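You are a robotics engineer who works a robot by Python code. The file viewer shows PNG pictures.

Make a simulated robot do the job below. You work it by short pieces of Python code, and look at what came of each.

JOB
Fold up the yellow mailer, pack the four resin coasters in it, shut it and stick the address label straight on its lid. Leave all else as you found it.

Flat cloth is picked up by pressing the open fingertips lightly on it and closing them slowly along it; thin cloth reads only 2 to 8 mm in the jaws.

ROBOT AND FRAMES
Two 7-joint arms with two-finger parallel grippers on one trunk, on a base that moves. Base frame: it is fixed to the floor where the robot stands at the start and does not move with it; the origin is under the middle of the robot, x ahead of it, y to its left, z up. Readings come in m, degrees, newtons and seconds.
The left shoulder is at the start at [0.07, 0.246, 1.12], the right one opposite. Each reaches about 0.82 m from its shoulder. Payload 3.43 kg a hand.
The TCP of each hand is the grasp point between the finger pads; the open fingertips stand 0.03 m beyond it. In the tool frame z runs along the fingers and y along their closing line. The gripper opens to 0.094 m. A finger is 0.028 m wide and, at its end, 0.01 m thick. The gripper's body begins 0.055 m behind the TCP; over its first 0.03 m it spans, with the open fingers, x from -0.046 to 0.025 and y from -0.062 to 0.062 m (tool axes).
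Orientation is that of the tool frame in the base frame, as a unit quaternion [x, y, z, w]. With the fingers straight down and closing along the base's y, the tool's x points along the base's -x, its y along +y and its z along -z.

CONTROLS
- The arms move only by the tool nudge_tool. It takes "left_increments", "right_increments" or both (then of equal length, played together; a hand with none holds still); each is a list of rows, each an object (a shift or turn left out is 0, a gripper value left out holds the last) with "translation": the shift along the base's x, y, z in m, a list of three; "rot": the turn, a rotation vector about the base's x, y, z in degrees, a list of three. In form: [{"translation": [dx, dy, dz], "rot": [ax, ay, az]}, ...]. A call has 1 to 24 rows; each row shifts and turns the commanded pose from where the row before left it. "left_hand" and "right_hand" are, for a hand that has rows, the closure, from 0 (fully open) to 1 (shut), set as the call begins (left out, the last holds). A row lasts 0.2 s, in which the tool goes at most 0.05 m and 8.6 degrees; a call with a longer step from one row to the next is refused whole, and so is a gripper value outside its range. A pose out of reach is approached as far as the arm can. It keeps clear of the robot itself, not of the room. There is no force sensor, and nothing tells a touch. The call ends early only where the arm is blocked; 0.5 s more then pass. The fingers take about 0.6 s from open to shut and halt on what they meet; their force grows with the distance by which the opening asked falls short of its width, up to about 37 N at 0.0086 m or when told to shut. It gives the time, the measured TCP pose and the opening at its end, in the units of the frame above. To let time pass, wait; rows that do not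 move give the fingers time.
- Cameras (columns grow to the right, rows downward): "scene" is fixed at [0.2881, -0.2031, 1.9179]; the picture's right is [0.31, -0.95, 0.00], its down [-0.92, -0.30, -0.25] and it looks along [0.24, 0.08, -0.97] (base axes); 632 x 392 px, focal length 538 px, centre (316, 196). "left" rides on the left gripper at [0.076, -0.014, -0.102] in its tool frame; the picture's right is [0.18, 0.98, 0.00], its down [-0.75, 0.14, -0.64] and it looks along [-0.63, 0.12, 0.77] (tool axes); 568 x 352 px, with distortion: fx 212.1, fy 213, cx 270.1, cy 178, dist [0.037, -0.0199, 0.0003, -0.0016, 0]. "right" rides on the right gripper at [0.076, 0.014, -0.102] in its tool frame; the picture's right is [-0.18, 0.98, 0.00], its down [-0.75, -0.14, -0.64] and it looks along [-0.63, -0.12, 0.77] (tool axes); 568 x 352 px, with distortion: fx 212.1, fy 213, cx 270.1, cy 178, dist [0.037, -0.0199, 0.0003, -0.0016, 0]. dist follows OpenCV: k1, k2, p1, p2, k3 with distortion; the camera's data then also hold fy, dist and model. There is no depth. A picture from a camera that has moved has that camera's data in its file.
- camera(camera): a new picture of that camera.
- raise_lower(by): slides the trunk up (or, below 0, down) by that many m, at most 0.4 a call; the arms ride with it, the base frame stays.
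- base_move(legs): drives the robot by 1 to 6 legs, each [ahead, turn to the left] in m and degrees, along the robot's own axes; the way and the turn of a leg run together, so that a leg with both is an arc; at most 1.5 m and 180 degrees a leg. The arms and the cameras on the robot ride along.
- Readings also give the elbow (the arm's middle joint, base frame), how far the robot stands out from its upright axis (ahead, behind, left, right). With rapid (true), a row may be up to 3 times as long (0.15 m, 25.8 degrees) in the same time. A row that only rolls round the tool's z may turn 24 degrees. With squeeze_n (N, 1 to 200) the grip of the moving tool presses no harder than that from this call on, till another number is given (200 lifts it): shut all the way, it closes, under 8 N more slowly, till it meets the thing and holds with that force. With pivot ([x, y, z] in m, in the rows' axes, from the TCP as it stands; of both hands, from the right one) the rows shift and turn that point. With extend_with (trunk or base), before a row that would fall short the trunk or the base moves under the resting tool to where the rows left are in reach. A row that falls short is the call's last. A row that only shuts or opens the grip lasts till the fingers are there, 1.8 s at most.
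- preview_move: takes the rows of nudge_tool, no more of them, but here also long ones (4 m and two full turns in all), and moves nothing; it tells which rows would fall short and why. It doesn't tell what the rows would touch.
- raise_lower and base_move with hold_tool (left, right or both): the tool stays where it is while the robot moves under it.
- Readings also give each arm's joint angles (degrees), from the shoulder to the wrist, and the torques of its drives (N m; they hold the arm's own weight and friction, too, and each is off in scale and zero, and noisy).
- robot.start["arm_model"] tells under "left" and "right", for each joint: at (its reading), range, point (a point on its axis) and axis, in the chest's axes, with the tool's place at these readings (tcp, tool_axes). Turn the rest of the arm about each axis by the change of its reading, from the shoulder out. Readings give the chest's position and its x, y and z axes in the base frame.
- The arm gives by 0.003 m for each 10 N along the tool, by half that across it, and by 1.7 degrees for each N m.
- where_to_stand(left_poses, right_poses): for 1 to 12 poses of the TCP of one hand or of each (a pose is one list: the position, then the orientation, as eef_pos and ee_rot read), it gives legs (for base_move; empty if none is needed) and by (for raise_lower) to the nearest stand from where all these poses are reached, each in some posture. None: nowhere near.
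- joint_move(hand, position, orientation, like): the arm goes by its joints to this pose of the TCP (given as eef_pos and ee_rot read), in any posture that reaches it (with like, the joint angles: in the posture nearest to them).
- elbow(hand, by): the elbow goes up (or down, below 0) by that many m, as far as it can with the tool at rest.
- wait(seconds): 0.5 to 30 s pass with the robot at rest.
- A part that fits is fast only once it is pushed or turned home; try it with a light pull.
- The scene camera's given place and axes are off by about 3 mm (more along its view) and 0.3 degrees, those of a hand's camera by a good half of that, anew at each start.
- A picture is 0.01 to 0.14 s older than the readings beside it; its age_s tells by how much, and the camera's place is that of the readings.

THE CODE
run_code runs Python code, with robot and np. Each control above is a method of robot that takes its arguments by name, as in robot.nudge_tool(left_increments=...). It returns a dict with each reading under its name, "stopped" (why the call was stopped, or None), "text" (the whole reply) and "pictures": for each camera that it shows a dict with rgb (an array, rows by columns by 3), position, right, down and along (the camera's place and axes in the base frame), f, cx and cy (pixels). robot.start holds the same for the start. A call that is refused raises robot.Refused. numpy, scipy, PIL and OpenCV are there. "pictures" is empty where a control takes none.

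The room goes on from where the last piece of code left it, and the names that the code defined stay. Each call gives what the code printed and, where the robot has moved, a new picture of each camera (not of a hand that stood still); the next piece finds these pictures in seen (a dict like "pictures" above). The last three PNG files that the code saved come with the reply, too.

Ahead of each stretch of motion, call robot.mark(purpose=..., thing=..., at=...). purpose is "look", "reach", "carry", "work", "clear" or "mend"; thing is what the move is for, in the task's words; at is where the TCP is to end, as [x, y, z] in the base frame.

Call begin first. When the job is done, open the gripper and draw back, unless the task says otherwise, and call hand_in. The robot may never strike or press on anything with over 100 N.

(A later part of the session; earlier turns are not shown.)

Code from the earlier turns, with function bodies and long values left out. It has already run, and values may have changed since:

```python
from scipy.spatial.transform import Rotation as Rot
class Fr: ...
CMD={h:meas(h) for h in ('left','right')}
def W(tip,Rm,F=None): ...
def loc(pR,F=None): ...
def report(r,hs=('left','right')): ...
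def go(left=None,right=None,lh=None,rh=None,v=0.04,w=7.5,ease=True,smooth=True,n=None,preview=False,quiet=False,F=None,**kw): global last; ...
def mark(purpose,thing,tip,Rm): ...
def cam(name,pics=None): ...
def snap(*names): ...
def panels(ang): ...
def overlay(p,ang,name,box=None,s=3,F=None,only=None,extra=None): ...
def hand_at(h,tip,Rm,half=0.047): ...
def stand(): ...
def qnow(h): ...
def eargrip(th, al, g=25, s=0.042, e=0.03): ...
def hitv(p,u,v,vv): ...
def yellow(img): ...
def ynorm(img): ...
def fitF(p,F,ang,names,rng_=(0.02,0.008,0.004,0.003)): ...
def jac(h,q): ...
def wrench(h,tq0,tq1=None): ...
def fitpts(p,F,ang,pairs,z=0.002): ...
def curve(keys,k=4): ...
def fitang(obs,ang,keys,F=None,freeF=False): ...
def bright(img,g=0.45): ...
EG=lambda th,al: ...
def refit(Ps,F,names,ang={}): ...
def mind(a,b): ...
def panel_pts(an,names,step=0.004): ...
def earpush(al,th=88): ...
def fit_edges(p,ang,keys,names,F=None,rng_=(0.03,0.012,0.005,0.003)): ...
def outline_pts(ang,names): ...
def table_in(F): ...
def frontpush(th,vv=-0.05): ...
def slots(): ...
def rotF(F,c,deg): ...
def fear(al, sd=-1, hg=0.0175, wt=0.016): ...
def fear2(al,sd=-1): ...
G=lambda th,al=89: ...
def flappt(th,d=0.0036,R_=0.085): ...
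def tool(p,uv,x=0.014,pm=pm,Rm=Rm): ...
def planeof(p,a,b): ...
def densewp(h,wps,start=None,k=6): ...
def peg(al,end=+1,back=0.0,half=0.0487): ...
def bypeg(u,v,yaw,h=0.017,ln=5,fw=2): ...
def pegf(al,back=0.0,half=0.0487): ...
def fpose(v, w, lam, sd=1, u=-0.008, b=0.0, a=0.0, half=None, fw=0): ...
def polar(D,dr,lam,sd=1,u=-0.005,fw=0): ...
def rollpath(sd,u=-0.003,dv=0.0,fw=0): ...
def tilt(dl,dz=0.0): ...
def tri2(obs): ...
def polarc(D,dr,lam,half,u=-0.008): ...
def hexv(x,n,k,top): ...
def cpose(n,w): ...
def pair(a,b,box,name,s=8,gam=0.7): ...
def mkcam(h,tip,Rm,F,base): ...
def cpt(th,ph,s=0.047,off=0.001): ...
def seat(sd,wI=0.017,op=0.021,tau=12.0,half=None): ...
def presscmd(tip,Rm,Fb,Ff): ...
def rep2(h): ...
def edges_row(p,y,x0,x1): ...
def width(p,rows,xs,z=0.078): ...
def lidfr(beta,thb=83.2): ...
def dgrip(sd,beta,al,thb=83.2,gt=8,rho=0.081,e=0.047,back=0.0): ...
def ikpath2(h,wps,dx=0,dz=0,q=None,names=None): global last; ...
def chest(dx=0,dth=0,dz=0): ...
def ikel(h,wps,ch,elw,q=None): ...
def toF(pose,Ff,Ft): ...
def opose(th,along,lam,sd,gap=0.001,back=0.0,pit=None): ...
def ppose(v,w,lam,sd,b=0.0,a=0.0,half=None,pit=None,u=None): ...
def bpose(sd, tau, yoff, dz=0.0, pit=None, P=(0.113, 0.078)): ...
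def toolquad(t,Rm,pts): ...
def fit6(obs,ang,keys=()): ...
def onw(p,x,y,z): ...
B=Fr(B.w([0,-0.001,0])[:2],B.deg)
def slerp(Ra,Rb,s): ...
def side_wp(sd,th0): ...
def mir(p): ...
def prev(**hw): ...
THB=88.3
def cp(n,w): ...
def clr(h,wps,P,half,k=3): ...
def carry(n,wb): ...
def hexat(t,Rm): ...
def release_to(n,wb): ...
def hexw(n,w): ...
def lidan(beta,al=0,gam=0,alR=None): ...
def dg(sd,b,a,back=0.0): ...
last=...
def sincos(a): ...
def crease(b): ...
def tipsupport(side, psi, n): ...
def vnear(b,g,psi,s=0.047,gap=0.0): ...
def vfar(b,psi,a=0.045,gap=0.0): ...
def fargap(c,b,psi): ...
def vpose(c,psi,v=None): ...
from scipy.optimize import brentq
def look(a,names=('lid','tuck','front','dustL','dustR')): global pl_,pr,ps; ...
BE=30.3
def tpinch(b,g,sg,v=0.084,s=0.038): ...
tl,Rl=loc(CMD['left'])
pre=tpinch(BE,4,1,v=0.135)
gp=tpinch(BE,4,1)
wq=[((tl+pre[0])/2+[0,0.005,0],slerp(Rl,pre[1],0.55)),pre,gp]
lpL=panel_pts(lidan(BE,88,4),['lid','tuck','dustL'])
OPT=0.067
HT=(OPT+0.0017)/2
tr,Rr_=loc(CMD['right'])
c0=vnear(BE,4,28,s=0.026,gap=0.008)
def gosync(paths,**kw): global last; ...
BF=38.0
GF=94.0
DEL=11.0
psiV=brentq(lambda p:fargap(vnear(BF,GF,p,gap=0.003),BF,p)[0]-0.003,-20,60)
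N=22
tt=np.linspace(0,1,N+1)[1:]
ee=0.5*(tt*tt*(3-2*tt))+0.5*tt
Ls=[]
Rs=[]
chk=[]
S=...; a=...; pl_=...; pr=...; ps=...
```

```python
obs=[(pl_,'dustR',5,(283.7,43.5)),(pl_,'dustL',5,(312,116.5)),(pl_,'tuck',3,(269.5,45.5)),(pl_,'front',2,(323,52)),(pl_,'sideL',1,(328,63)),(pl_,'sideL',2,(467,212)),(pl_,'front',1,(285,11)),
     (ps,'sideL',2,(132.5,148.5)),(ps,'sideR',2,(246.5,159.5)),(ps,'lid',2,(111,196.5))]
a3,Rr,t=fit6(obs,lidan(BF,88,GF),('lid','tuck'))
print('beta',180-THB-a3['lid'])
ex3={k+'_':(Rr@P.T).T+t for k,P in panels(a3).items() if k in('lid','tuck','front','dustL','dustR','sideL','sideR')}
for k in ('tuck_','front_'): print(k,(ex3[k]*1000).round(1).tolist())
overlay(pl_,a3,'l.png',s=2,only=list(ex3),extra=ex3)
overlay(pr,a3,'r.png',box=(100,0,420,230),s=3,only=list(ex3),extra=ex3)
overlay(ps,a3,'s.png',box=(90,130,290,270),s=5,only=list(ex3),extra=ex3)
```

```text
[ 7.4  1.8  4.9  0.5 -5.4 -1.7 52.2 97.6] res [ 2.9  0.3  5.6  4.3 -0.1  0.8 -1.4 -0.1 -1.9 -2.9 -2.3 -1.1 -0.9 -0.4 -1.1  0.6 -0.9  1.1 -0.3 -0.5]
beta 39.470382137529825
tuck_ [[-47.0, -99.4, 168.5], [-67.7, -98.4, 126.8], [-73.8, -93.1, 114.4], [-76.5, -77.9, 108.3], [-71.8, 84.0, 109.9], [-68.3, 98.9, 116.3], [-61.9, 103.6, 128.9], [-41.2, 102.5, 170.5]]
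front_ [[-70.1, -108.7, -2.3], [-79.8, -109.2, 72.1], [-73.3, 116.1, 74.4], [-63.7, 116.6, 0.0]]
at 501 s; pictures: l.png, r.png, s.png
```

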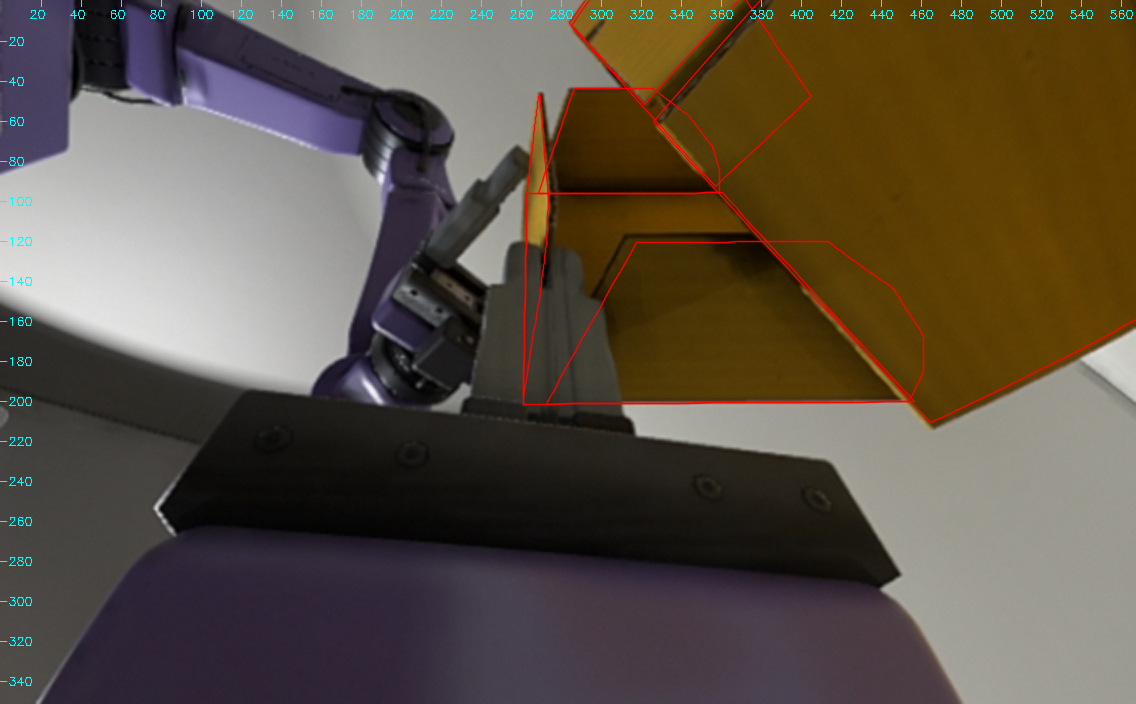

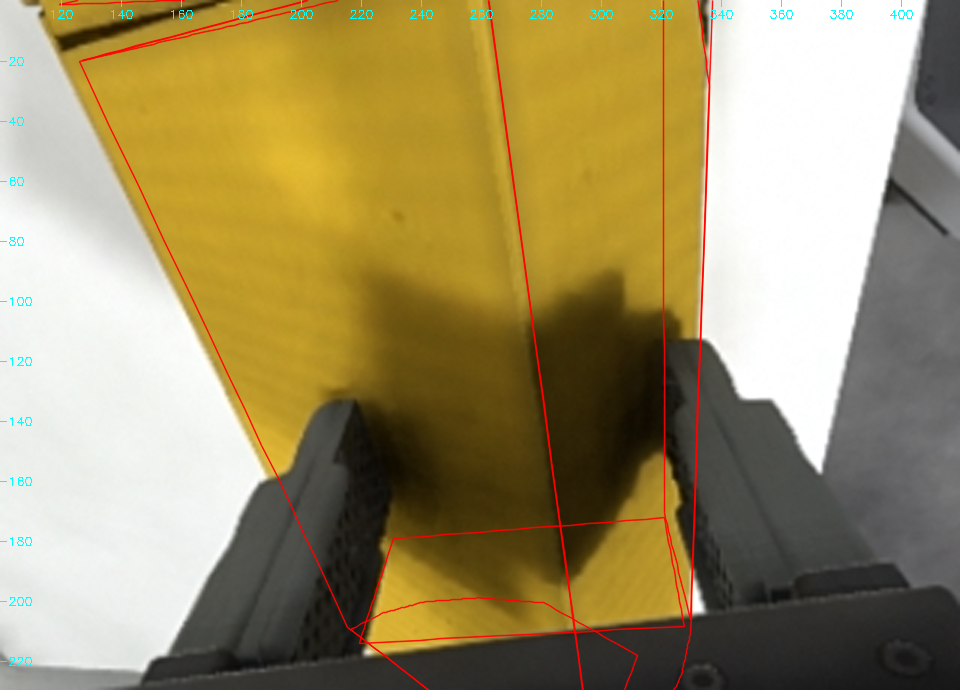

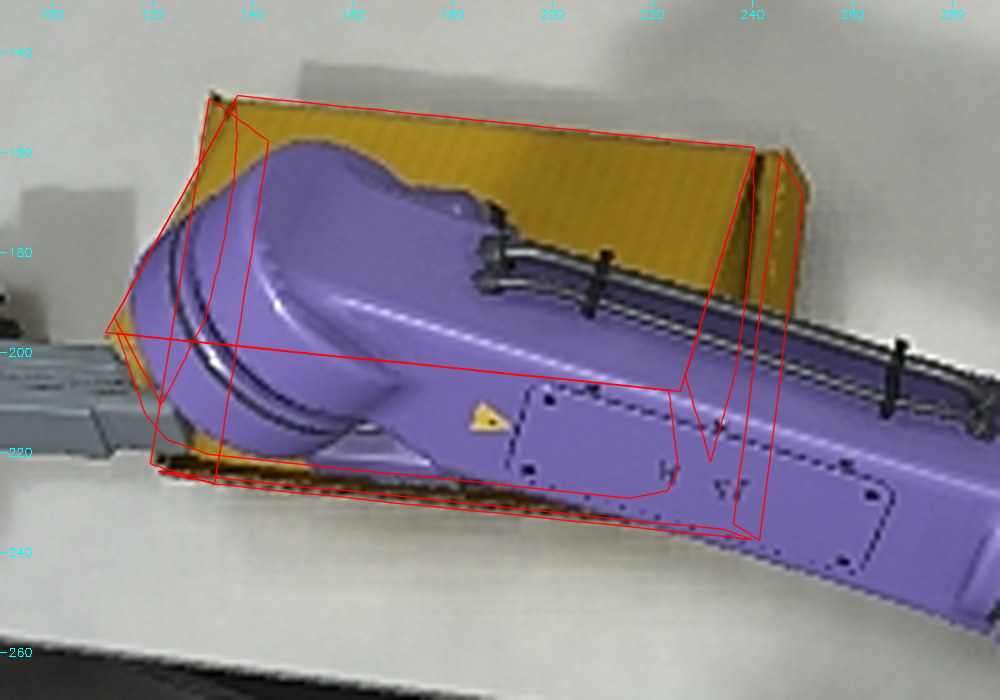

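```python
HU=0.0835; OPT=0.061; HT=(OPT+0.0017)/2
psiV=brentq(lambda p:fargap(vnear(38,102,p,s=0.046),38,p)[0]+0.0005,-20,60); cV=vnear(38,102,psiV,s=0.046); print(psiV,cV,fargap(cV,38,psiV),loc(CMD['right'])[0])
tl,Rl=loc(CMD['left'])
mark('work','tuck flap of the lid',*vpose(cV,psiV))
r=go(left=[(tl+[0.0125,0,-0.003],Rl)],right=[vpose(cV,psiV)],n=6,rh=1-OPT/0.094)
last=robot.wait(seconds=10)
S=snap('right','scene','left'); pr=cam('right',S); ps=cam('scene',S); pl_=cam('left',S)
B3=Fr(B.w([0.0065,0.001,0])[:2],B.deg-1.5)
a=lidan(38,88,102)
overlay(pl_,a,'l.png',s=2,F=B3,only=('lid','tuck','front','dustL','dustR','sideL'))
overlay(pr,a,'r.png',box=(100,0,420,230),s=3,F=B3,only=('lid','tuck','front'))
overlay(ps,a,'s.png',box=(90,130,290,270),s=5,F=B3,only=('lid','tuck','front','sideL','sideR'))
```

```text
8.319729560433176 [-0.0212  0.1289] (np.float64(-0.0004999999999999854), np.float64(0.05249318443225211)) [-0.0323 -0.025   0.1344]
left tip [-45.4  82.9 131.1] meas-cmd [ 0.4 -1.1 -0.3] rot [ 0.2  0.9 -0.2] open 0.002 q [ 86.  61.  65.  99.  31. -66. -82.] tq [14.35, 0.25, 11.88, 0.86, 1.4, -0.65, -0.68]
right tip [-22.5 -25.4 133.2] meas-cmd [-1.3 -0.4  4.3] rot [-0.1 -0.3 -0.1] open 0.0619 q [ 79.  20. 107.  98.  27. 128. 120.] tq [12.88, -0.81, 7.04, 0.94, 0.09, -0.02, -0.02]
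at 513 s; pictures: scene, right, left, l.png, r.png, s.png
```

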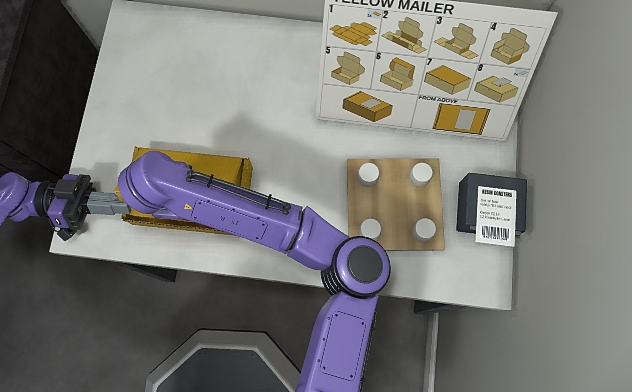

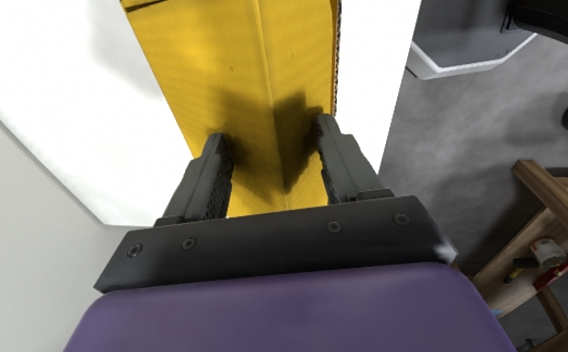

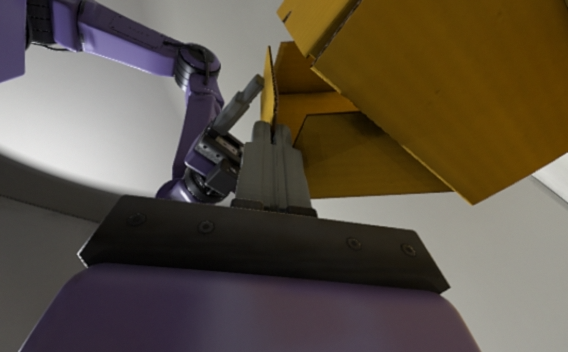

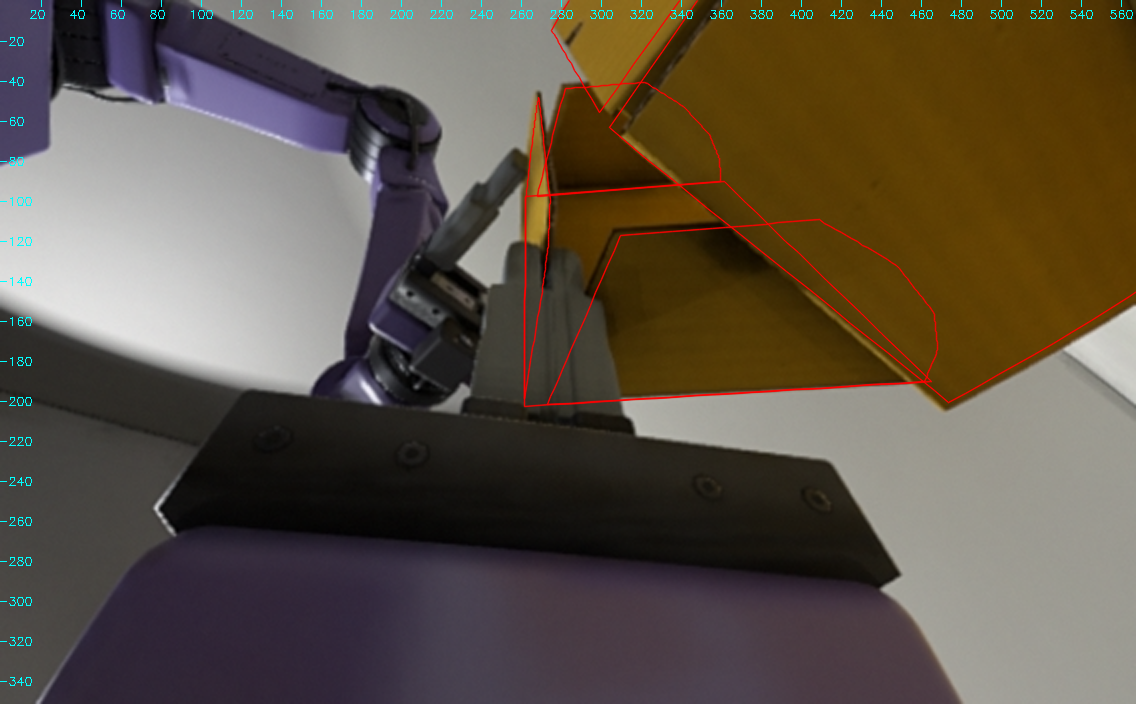

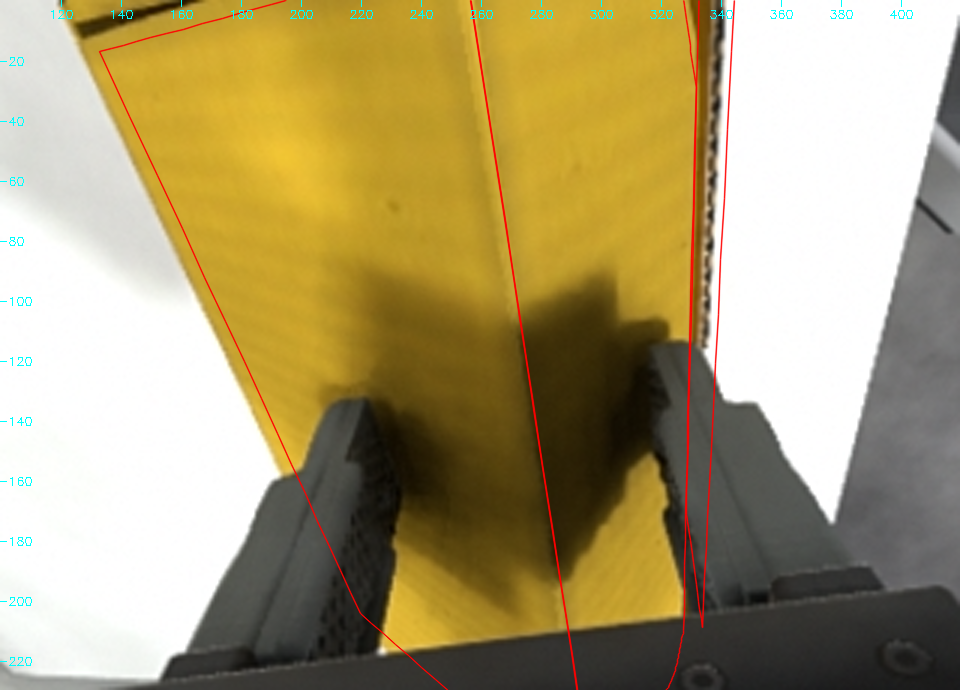

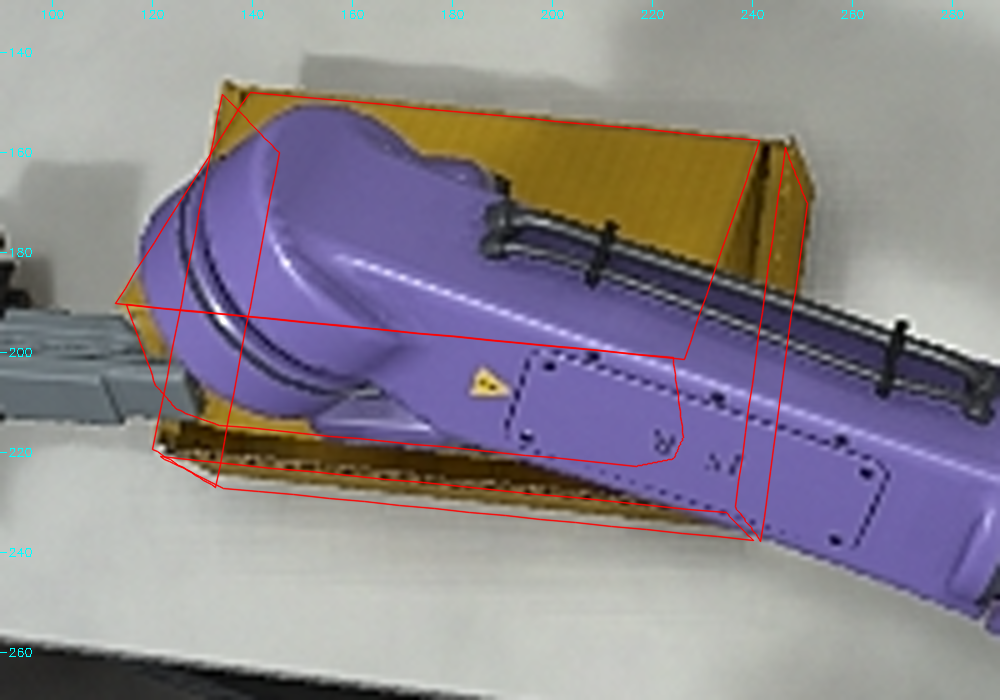

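```python
B=Fr(B.w([0.009,0.0,0])[:2],B.deg-1.5); HU=0.0768
tl,Rl=loc(CMD['left'])
out=(tl-0.04*Rl[:,2],Rl)
mark('clear','tuck flap of the lid',*out)
r=go(left=[out],n=4,lh=1-8/94)
S=snap('left'); p0=cam('left',S)
tr,Rr_=loc(CMD['right'])
mark('work','tuck flap of the lid',tr,Rr_)
OPT=0.053; HT=(OPT+0.0017)/2
r=go(right=[(tr,Rr_)],n=2,rh=1-OPT/0.094)
S=snap('right','scene','left'); pr=cam('right',S); ps=cam('scene',S); pl_=cam('left',S)
a=lidan(36.5,88,110)
pair(p0,pl_,(200,0,440,210),'l0.png',s=3)
overlay(pl_,a,'l.png',s=2,only=('lid','tuck','front','dustL','dustR','sideL'))
overlay(pr,a,'r.png',box=(100,0,420,230),s=3,only=('lid','tuck','front'))
```

```text
left tip [-58.5 119.  132.9] meas-cmd [-0.5 -3.6  1.5] rot [-0.2  0.4 -0.1] open 0.0081 q [ 86.  64.  65.  97.  32. -73. -79.] tq [12.98, 1.84, 9.58, 0.06, 0.95, -0.64, -0.12]
right tip [-32.4 -24.2 132. ] meas-cmd [-2.8  1.6  3.1] rot [-0.  -0.   0.3] open 0.0536 q [ 79.  20. 107.  98.  28. 128. 120.] tq [12.83, 0.29, 6.81, 0.97, -0.09, 0.09, -0.05]
at 516 s; pictures: scene, right, left, l0.png, l.png, r.png
```

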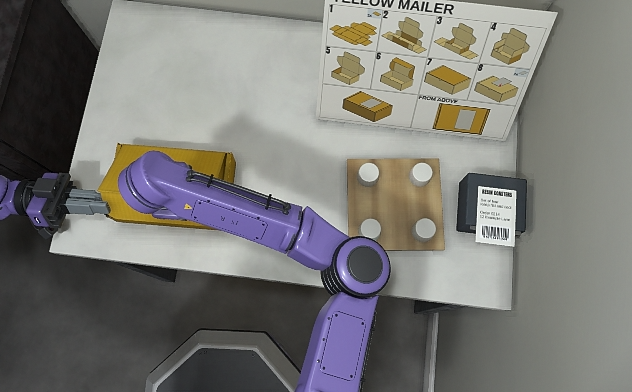

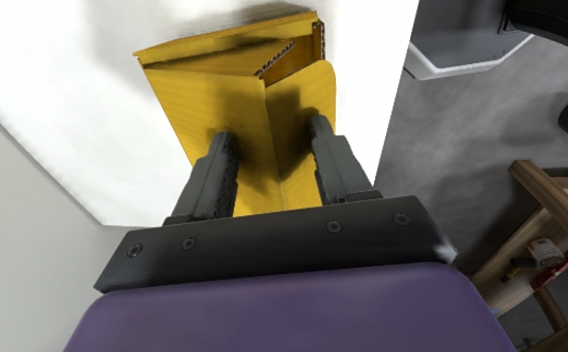

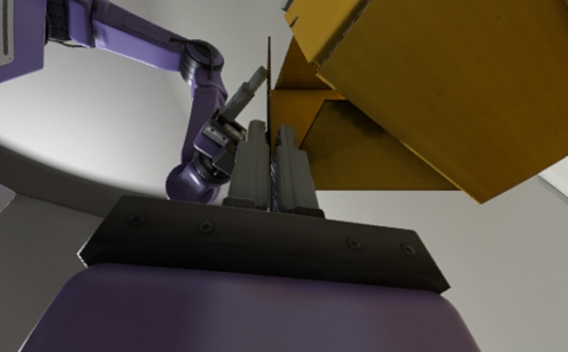

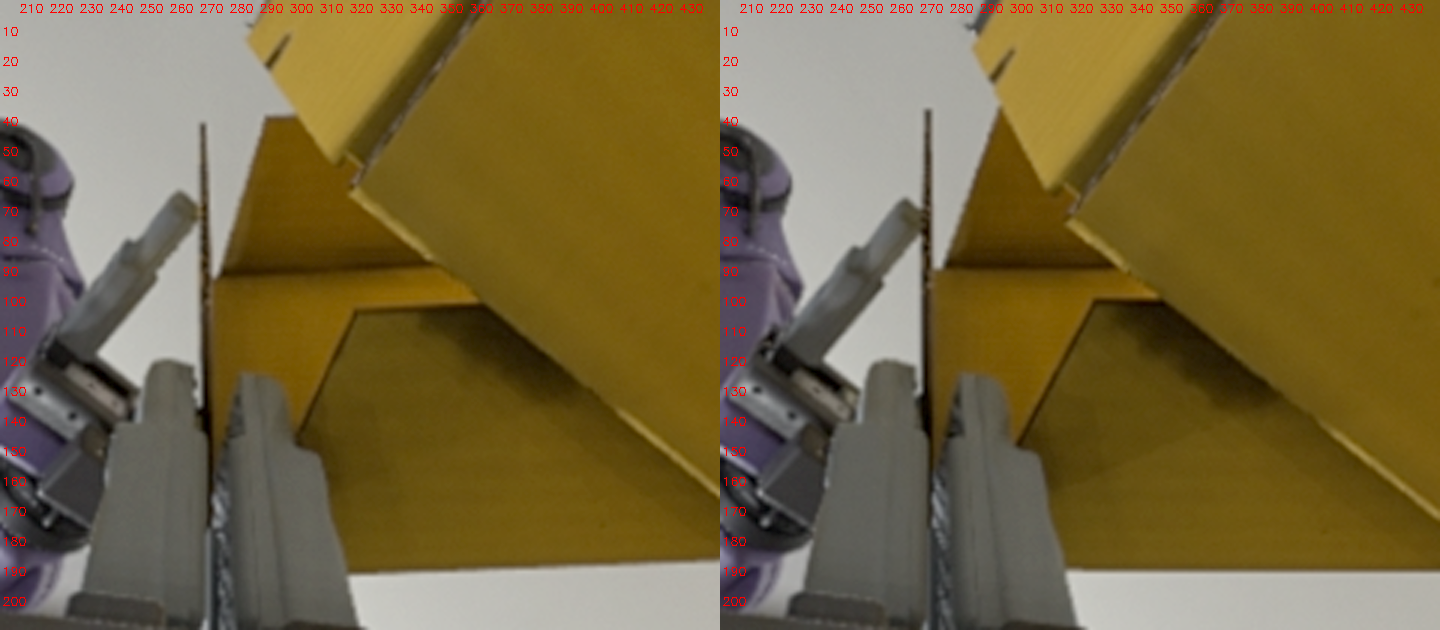

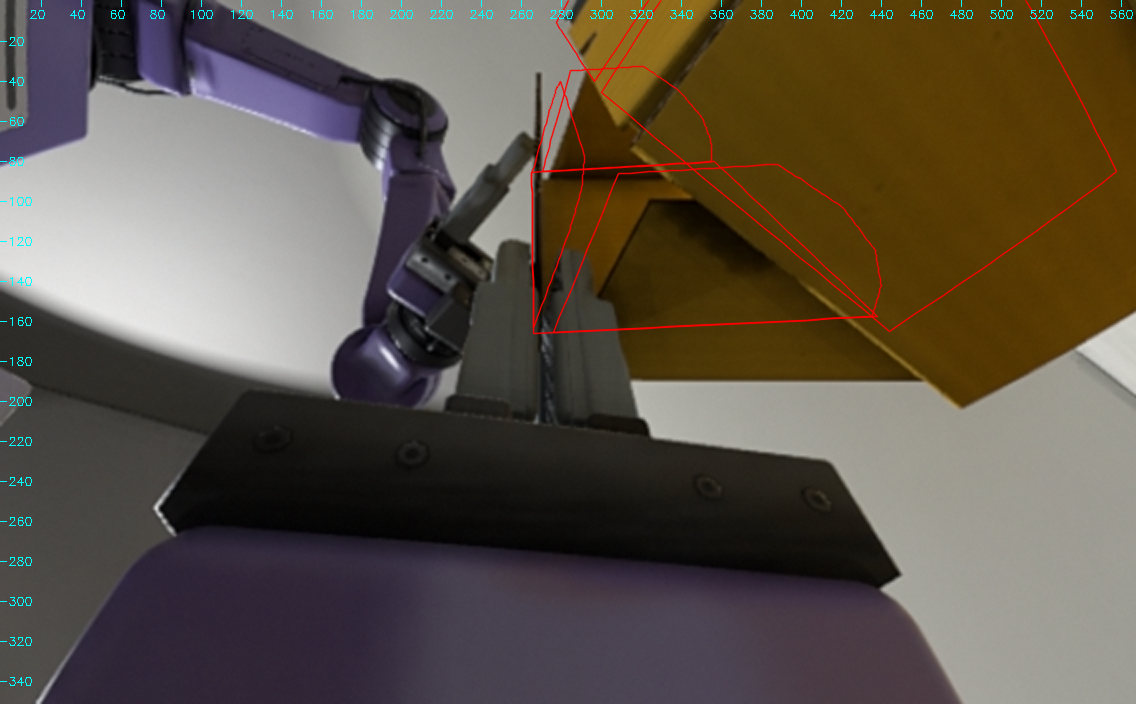

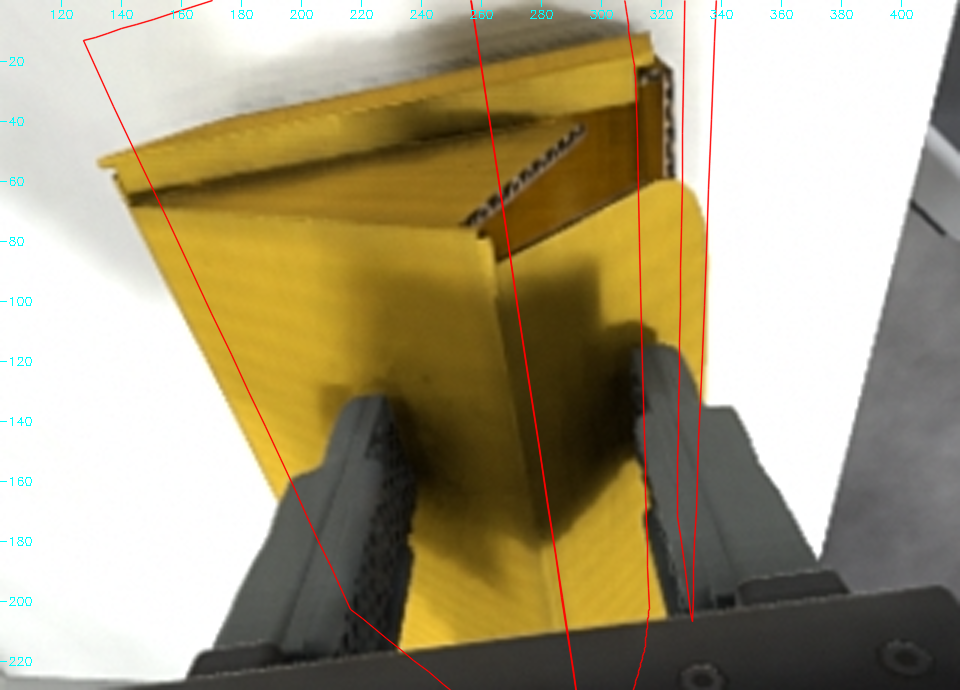

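```python
obs=[(pl_,'dustL',5,(324.5,99.5)),(pl_,'sideL',1,(317,73)),(pl_,'sideL',2,(480,203)),(pl_,'front',2,(311,63)),(pl_,'front',1,(285,15)),(pl_,'tuck',3,(269,36)),
     (pr,'lid',1,(261,78)),(pr,'dustR',5,(295,41)),(pr,'sideR',1,(315,12)),(pr,'sideR',2,(133,54)),(pr,'lid',0,(143,68)),(pr,'tuck',1,(318,60)),(ps,'sideL',2,(119,144)),(ps,'sideR',2,(234.5,154))]
a3,Rr,t=fit6(obs,lidan(35,88,95),('lid','tuck'))
print('beta',180-THB-a3['lid'])
ex3={k+'_':(Rr@P.T).T+t for k,P in panels(a3).items() if k in('lid','tuck','front','dustL','dustR','sideL','sideR')}
for k in ('tuck_','front_','lid_'): print(k,(ex3[k]*1000).round(1).tolist())
overlay(pl_,a3,'l.png',s=2,only=list(ex3),extra=ex3)
overlay(pr,a3,'r.png',box=(100,0,420,230),s=3,only=list(ex3),extra=ex3)
overlay(ps,a3,'s.png',box=(40,130,260,260),s=5,only=['none'])
report(last)
```

```text
[ 7.  35.3  1.4  0.2 -0.3  1.3 58.1 88.4] res [ 5.9  3.9 -2.  -3.3 -1.9 -0.6 -0.5 -0.5 -0.5  3.6 -0.4  3.8  0.2 -2.2 -3.6 -1.8  4.9  4.8  3.7 -0.2 -0.7  0.1 -0.4 -3.1 -2.  -0.7 -4.7 -2.3]
beta 33.61547931753225
tuck_ [[-36.2, -67.2, 157.6], [-62.8, -67.7, 119.5], [-71.0, -62.8, 108.0], [-75.3, -47.9, 102.3], [-79.0, 114.1, 102.9], [-75.3, 129.1, 108.7], [-67.4, 134.3, 120.2], [-40.8, 134.8, 158.3]]
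front_ [[-65.0, -79.0, 1.6], [-68.0, -79.3, 76.6], [-73.1, 146.0, 77.4], [-70.1, 146.3, 2.4]]
lid_ [[85.8, -68.4, 77.5], [-36.1, -71.4, 157.6], [-40.9, 139.0, 158.3], [81.1, 142.0, 78.2]]
left tip [-57.8 120.4 132.6] meas-cmd [ 0.2 -2.1  1.2] rot [0.  0.3 0.1] open 0.008 q [ 86.  65.  65.  97.  31. -73. -79.] tq [13.02, -0.14, 10.27, 0.83, 1.16, -0.71, -0.08]
right tip [-32.4 -24.2 132. ] meas-cmd [-2.8  1.6  3.1] rot [-0.  -0.   0.3] open 0.0536 q [ 79.  20. 107.  98.  28. 128. 120.] tq [12.83, 0.29, 6.81, 0.97, -0.09, 0.09, -0.05]
at 516 s; pictures: l.png, r.png, s.png
```

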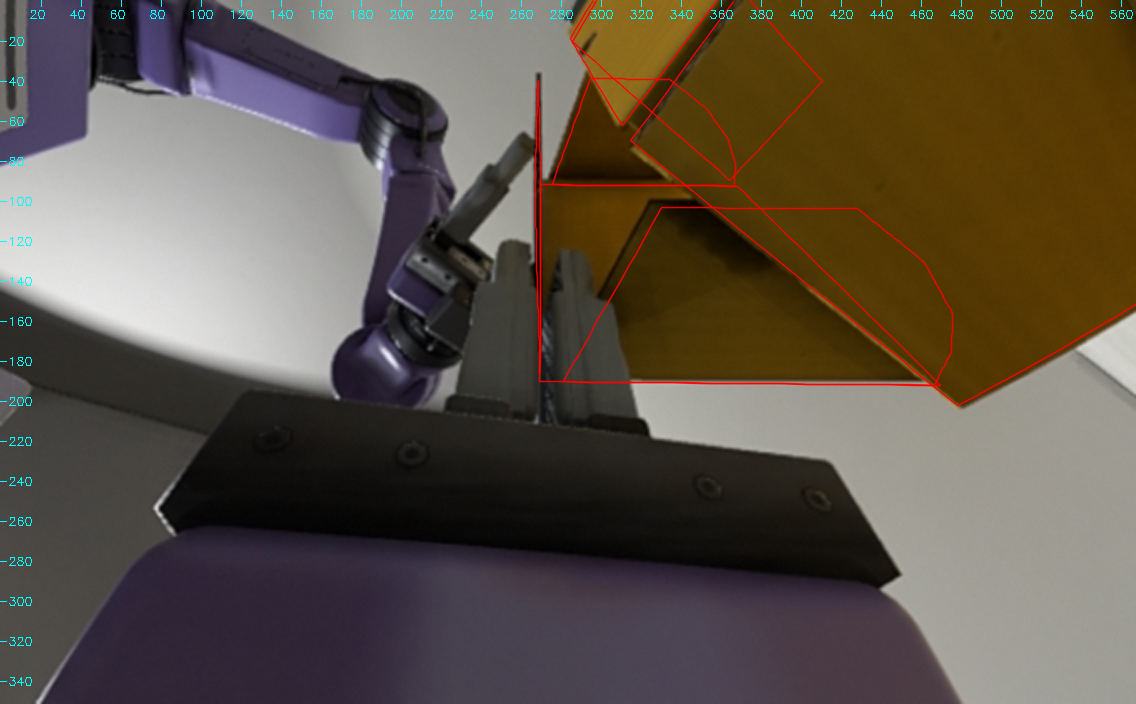

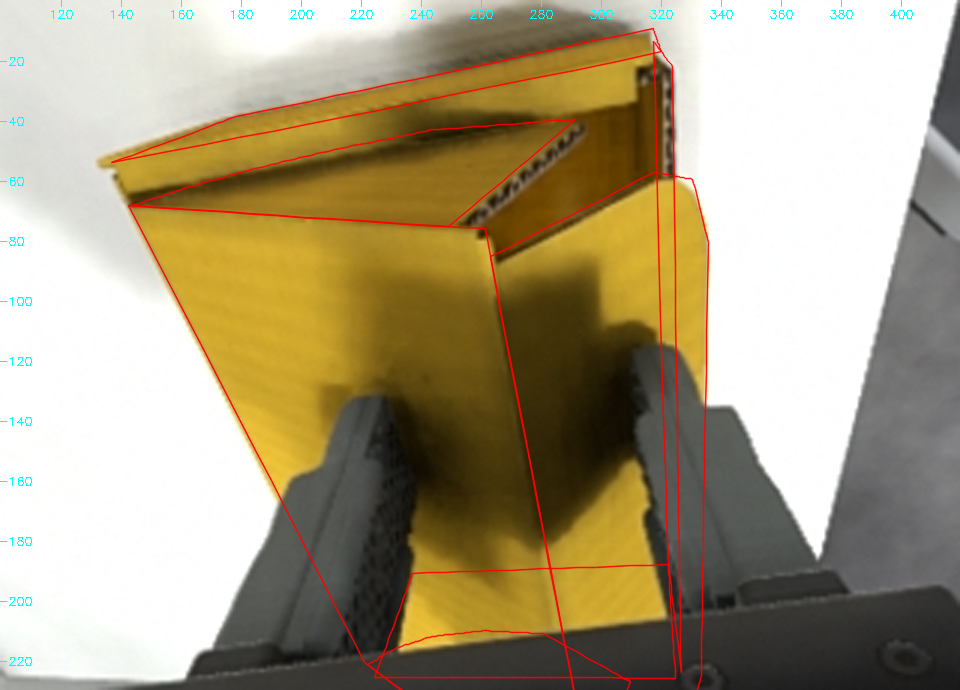

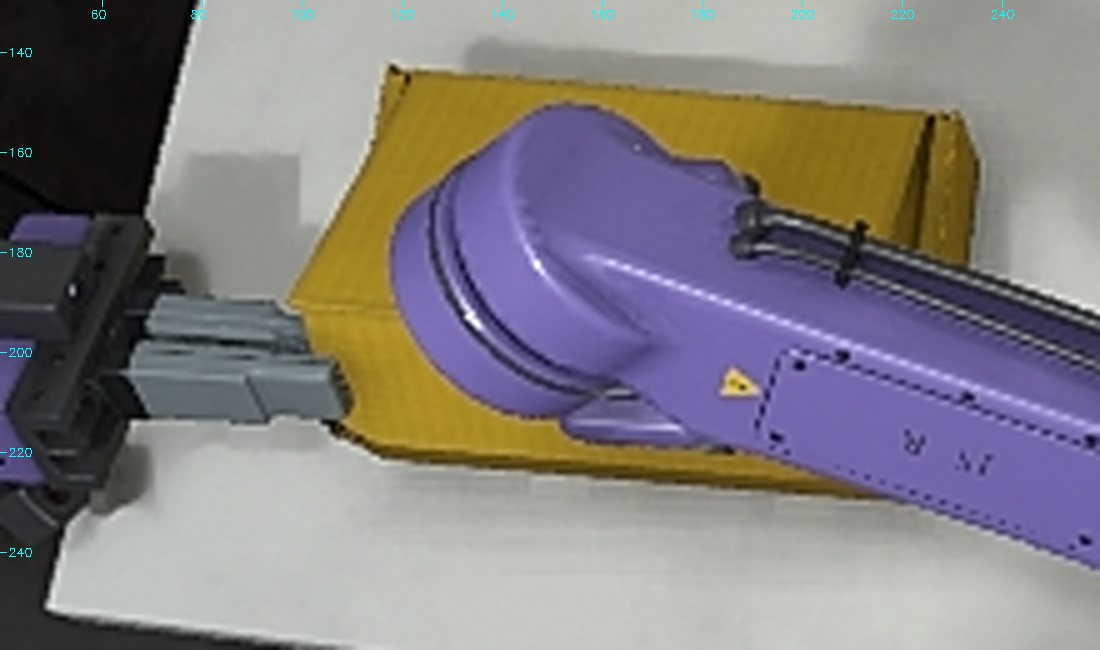

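```python
tr,Rr_=loc(CMD['right'])
t2=tr+0.0080*np.array([0.189,0,-0.982])+[-0.001,0,0.0008]
mark('mend','tuck flap of the lid',t2,Rr_)
r=go(right=[(t2,Rr_)],n=3,rh=1-72/94)
S=snap('left'); p0=cam('left',S)
r=go(right=[(t2,Rr_)],n=3,rh=1-62/94)
S=snap('right','scene','left'); pr=cam('right',S); ps=cam('scene',S); pl_=cam('left',S)
pair(p0,pl_,(220,0,400,210),'l0.png',s=4)
overlay(pr,a,'r.png',box=(100,0,420,230),s=3,only=['none'])
report(last)
```

```text
right tip [-30.3 -25.6 126.5] meas-cmd [-1.2  0.1  4.6] rot [ 0.2 -0.4  0.2] open 0.0722 q [ 78.  20. 106.  99.  27. 127. 120.] tq [13.03, 0.63, 7.28, 0.8, -0.13, 0.11, 0.0]
right tip [-30.2 -25.  125.1] meas-cmd [-1.2  0.8  3.3] rot [ 0.4 -0.3 -0. ] open 0.0629 q [ 78.  20. 107.  98.  27. 127. 120.] tq [12.23, -0.02, 6.29, 1.65, 0.55, 0.65, -0.03]
left tip [-58.  120.1 132.6] meas-cmd [ 0.1 -2.4  1.2] rot [0.  0.4 0. ] open 0.0075 q [ 86.  65.  65.  97.  31. -73. -79.] tq [14.09, 0.39, 10.65, 0.47, 1.34, -0.41, -0.13]
right tip [-30.2 -25.  125.1] meas-cmd [-1.2  0.8  3.3] rot [ 0.4 -0.3 -0. ] open 0.0629 q [ 78.  20. 107.  98.  27. 127. 120.] tq [12.23, -0.02, 6.29, 1.65, 0.55, 0.65, -0.03]
at 518 s; pictures: scene, right, l0.png, r.png
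```

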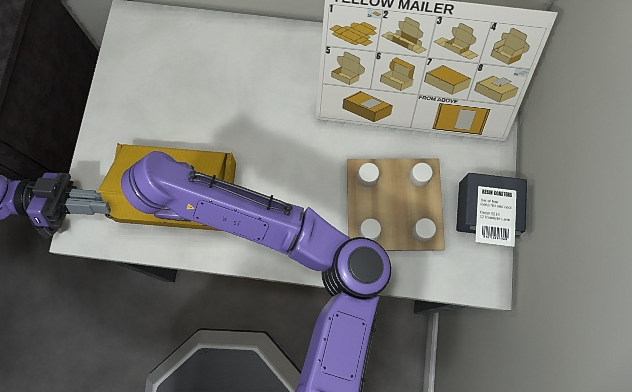

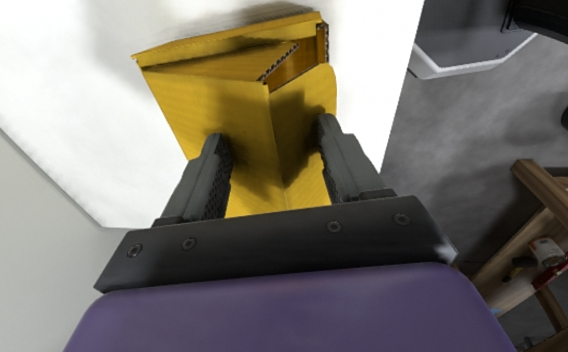

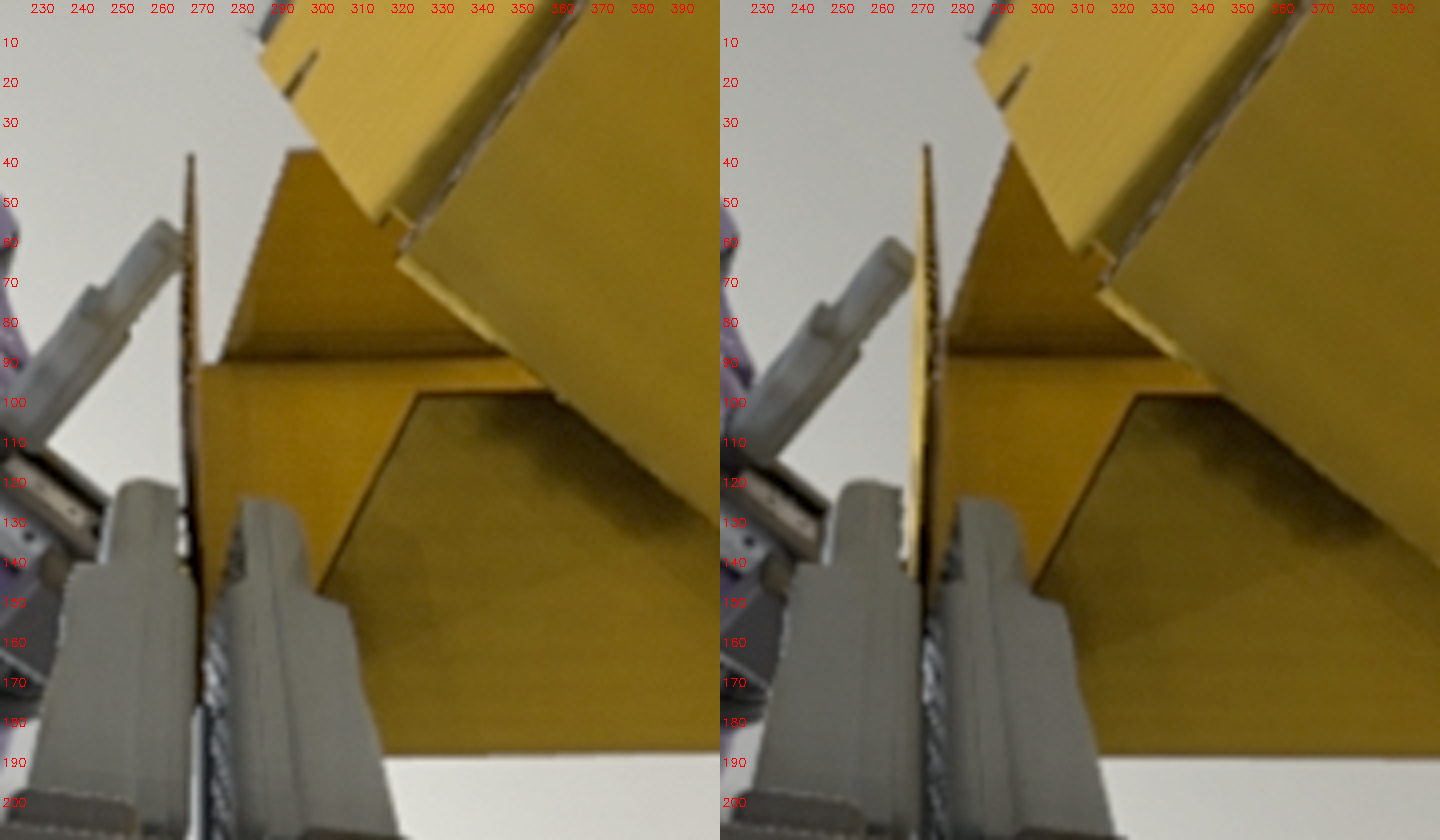

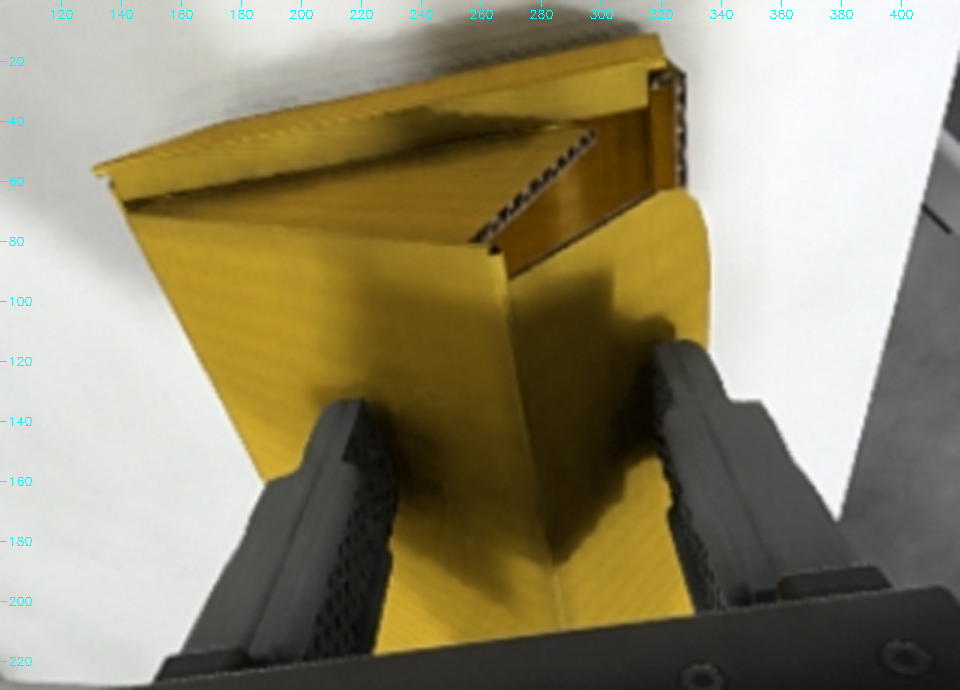

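```python
tl,Rl=loc(CMD['left'])
o1=(tl+0.004*Rl[:,0]-0.002*Rl[:,2],Rl); o2=(tl+0.007*Rl[:,0]-0.024*Rl[:,2],Rl)
mark('clear','tuck flap of the lid',*o2)
p0=pl_; q0=pr
r=go(left=[o1,o2],n=6)
S=snap('right','scene','left'); pr=cam('right',S); ps=cam('scene',S); pl_=cam('left',S)
pair(p0,pl_,(220,0,400,210),'l0.png',s=4)
pair(q0,pr,(120,0,360,230),'r.png',s=3)
overlay(ps,a3,'s.png',box=(40,130,260,260),s=5,only=['none'])
```

```text
left tip [-61.6 145.7 127.2] meas-cmd [-0.2 -0.8  2.2] rot [-0.1  0.3  0. ] open 0.0085 q [ 86.  67.  64.  95.  32. -77. -78.] tq [12.11, 1.97, 9.21, 0.07, 0.94, -0.81, -0.11]
at 519 s; pictures: scene, left, l0.png, r.png, s.png
```

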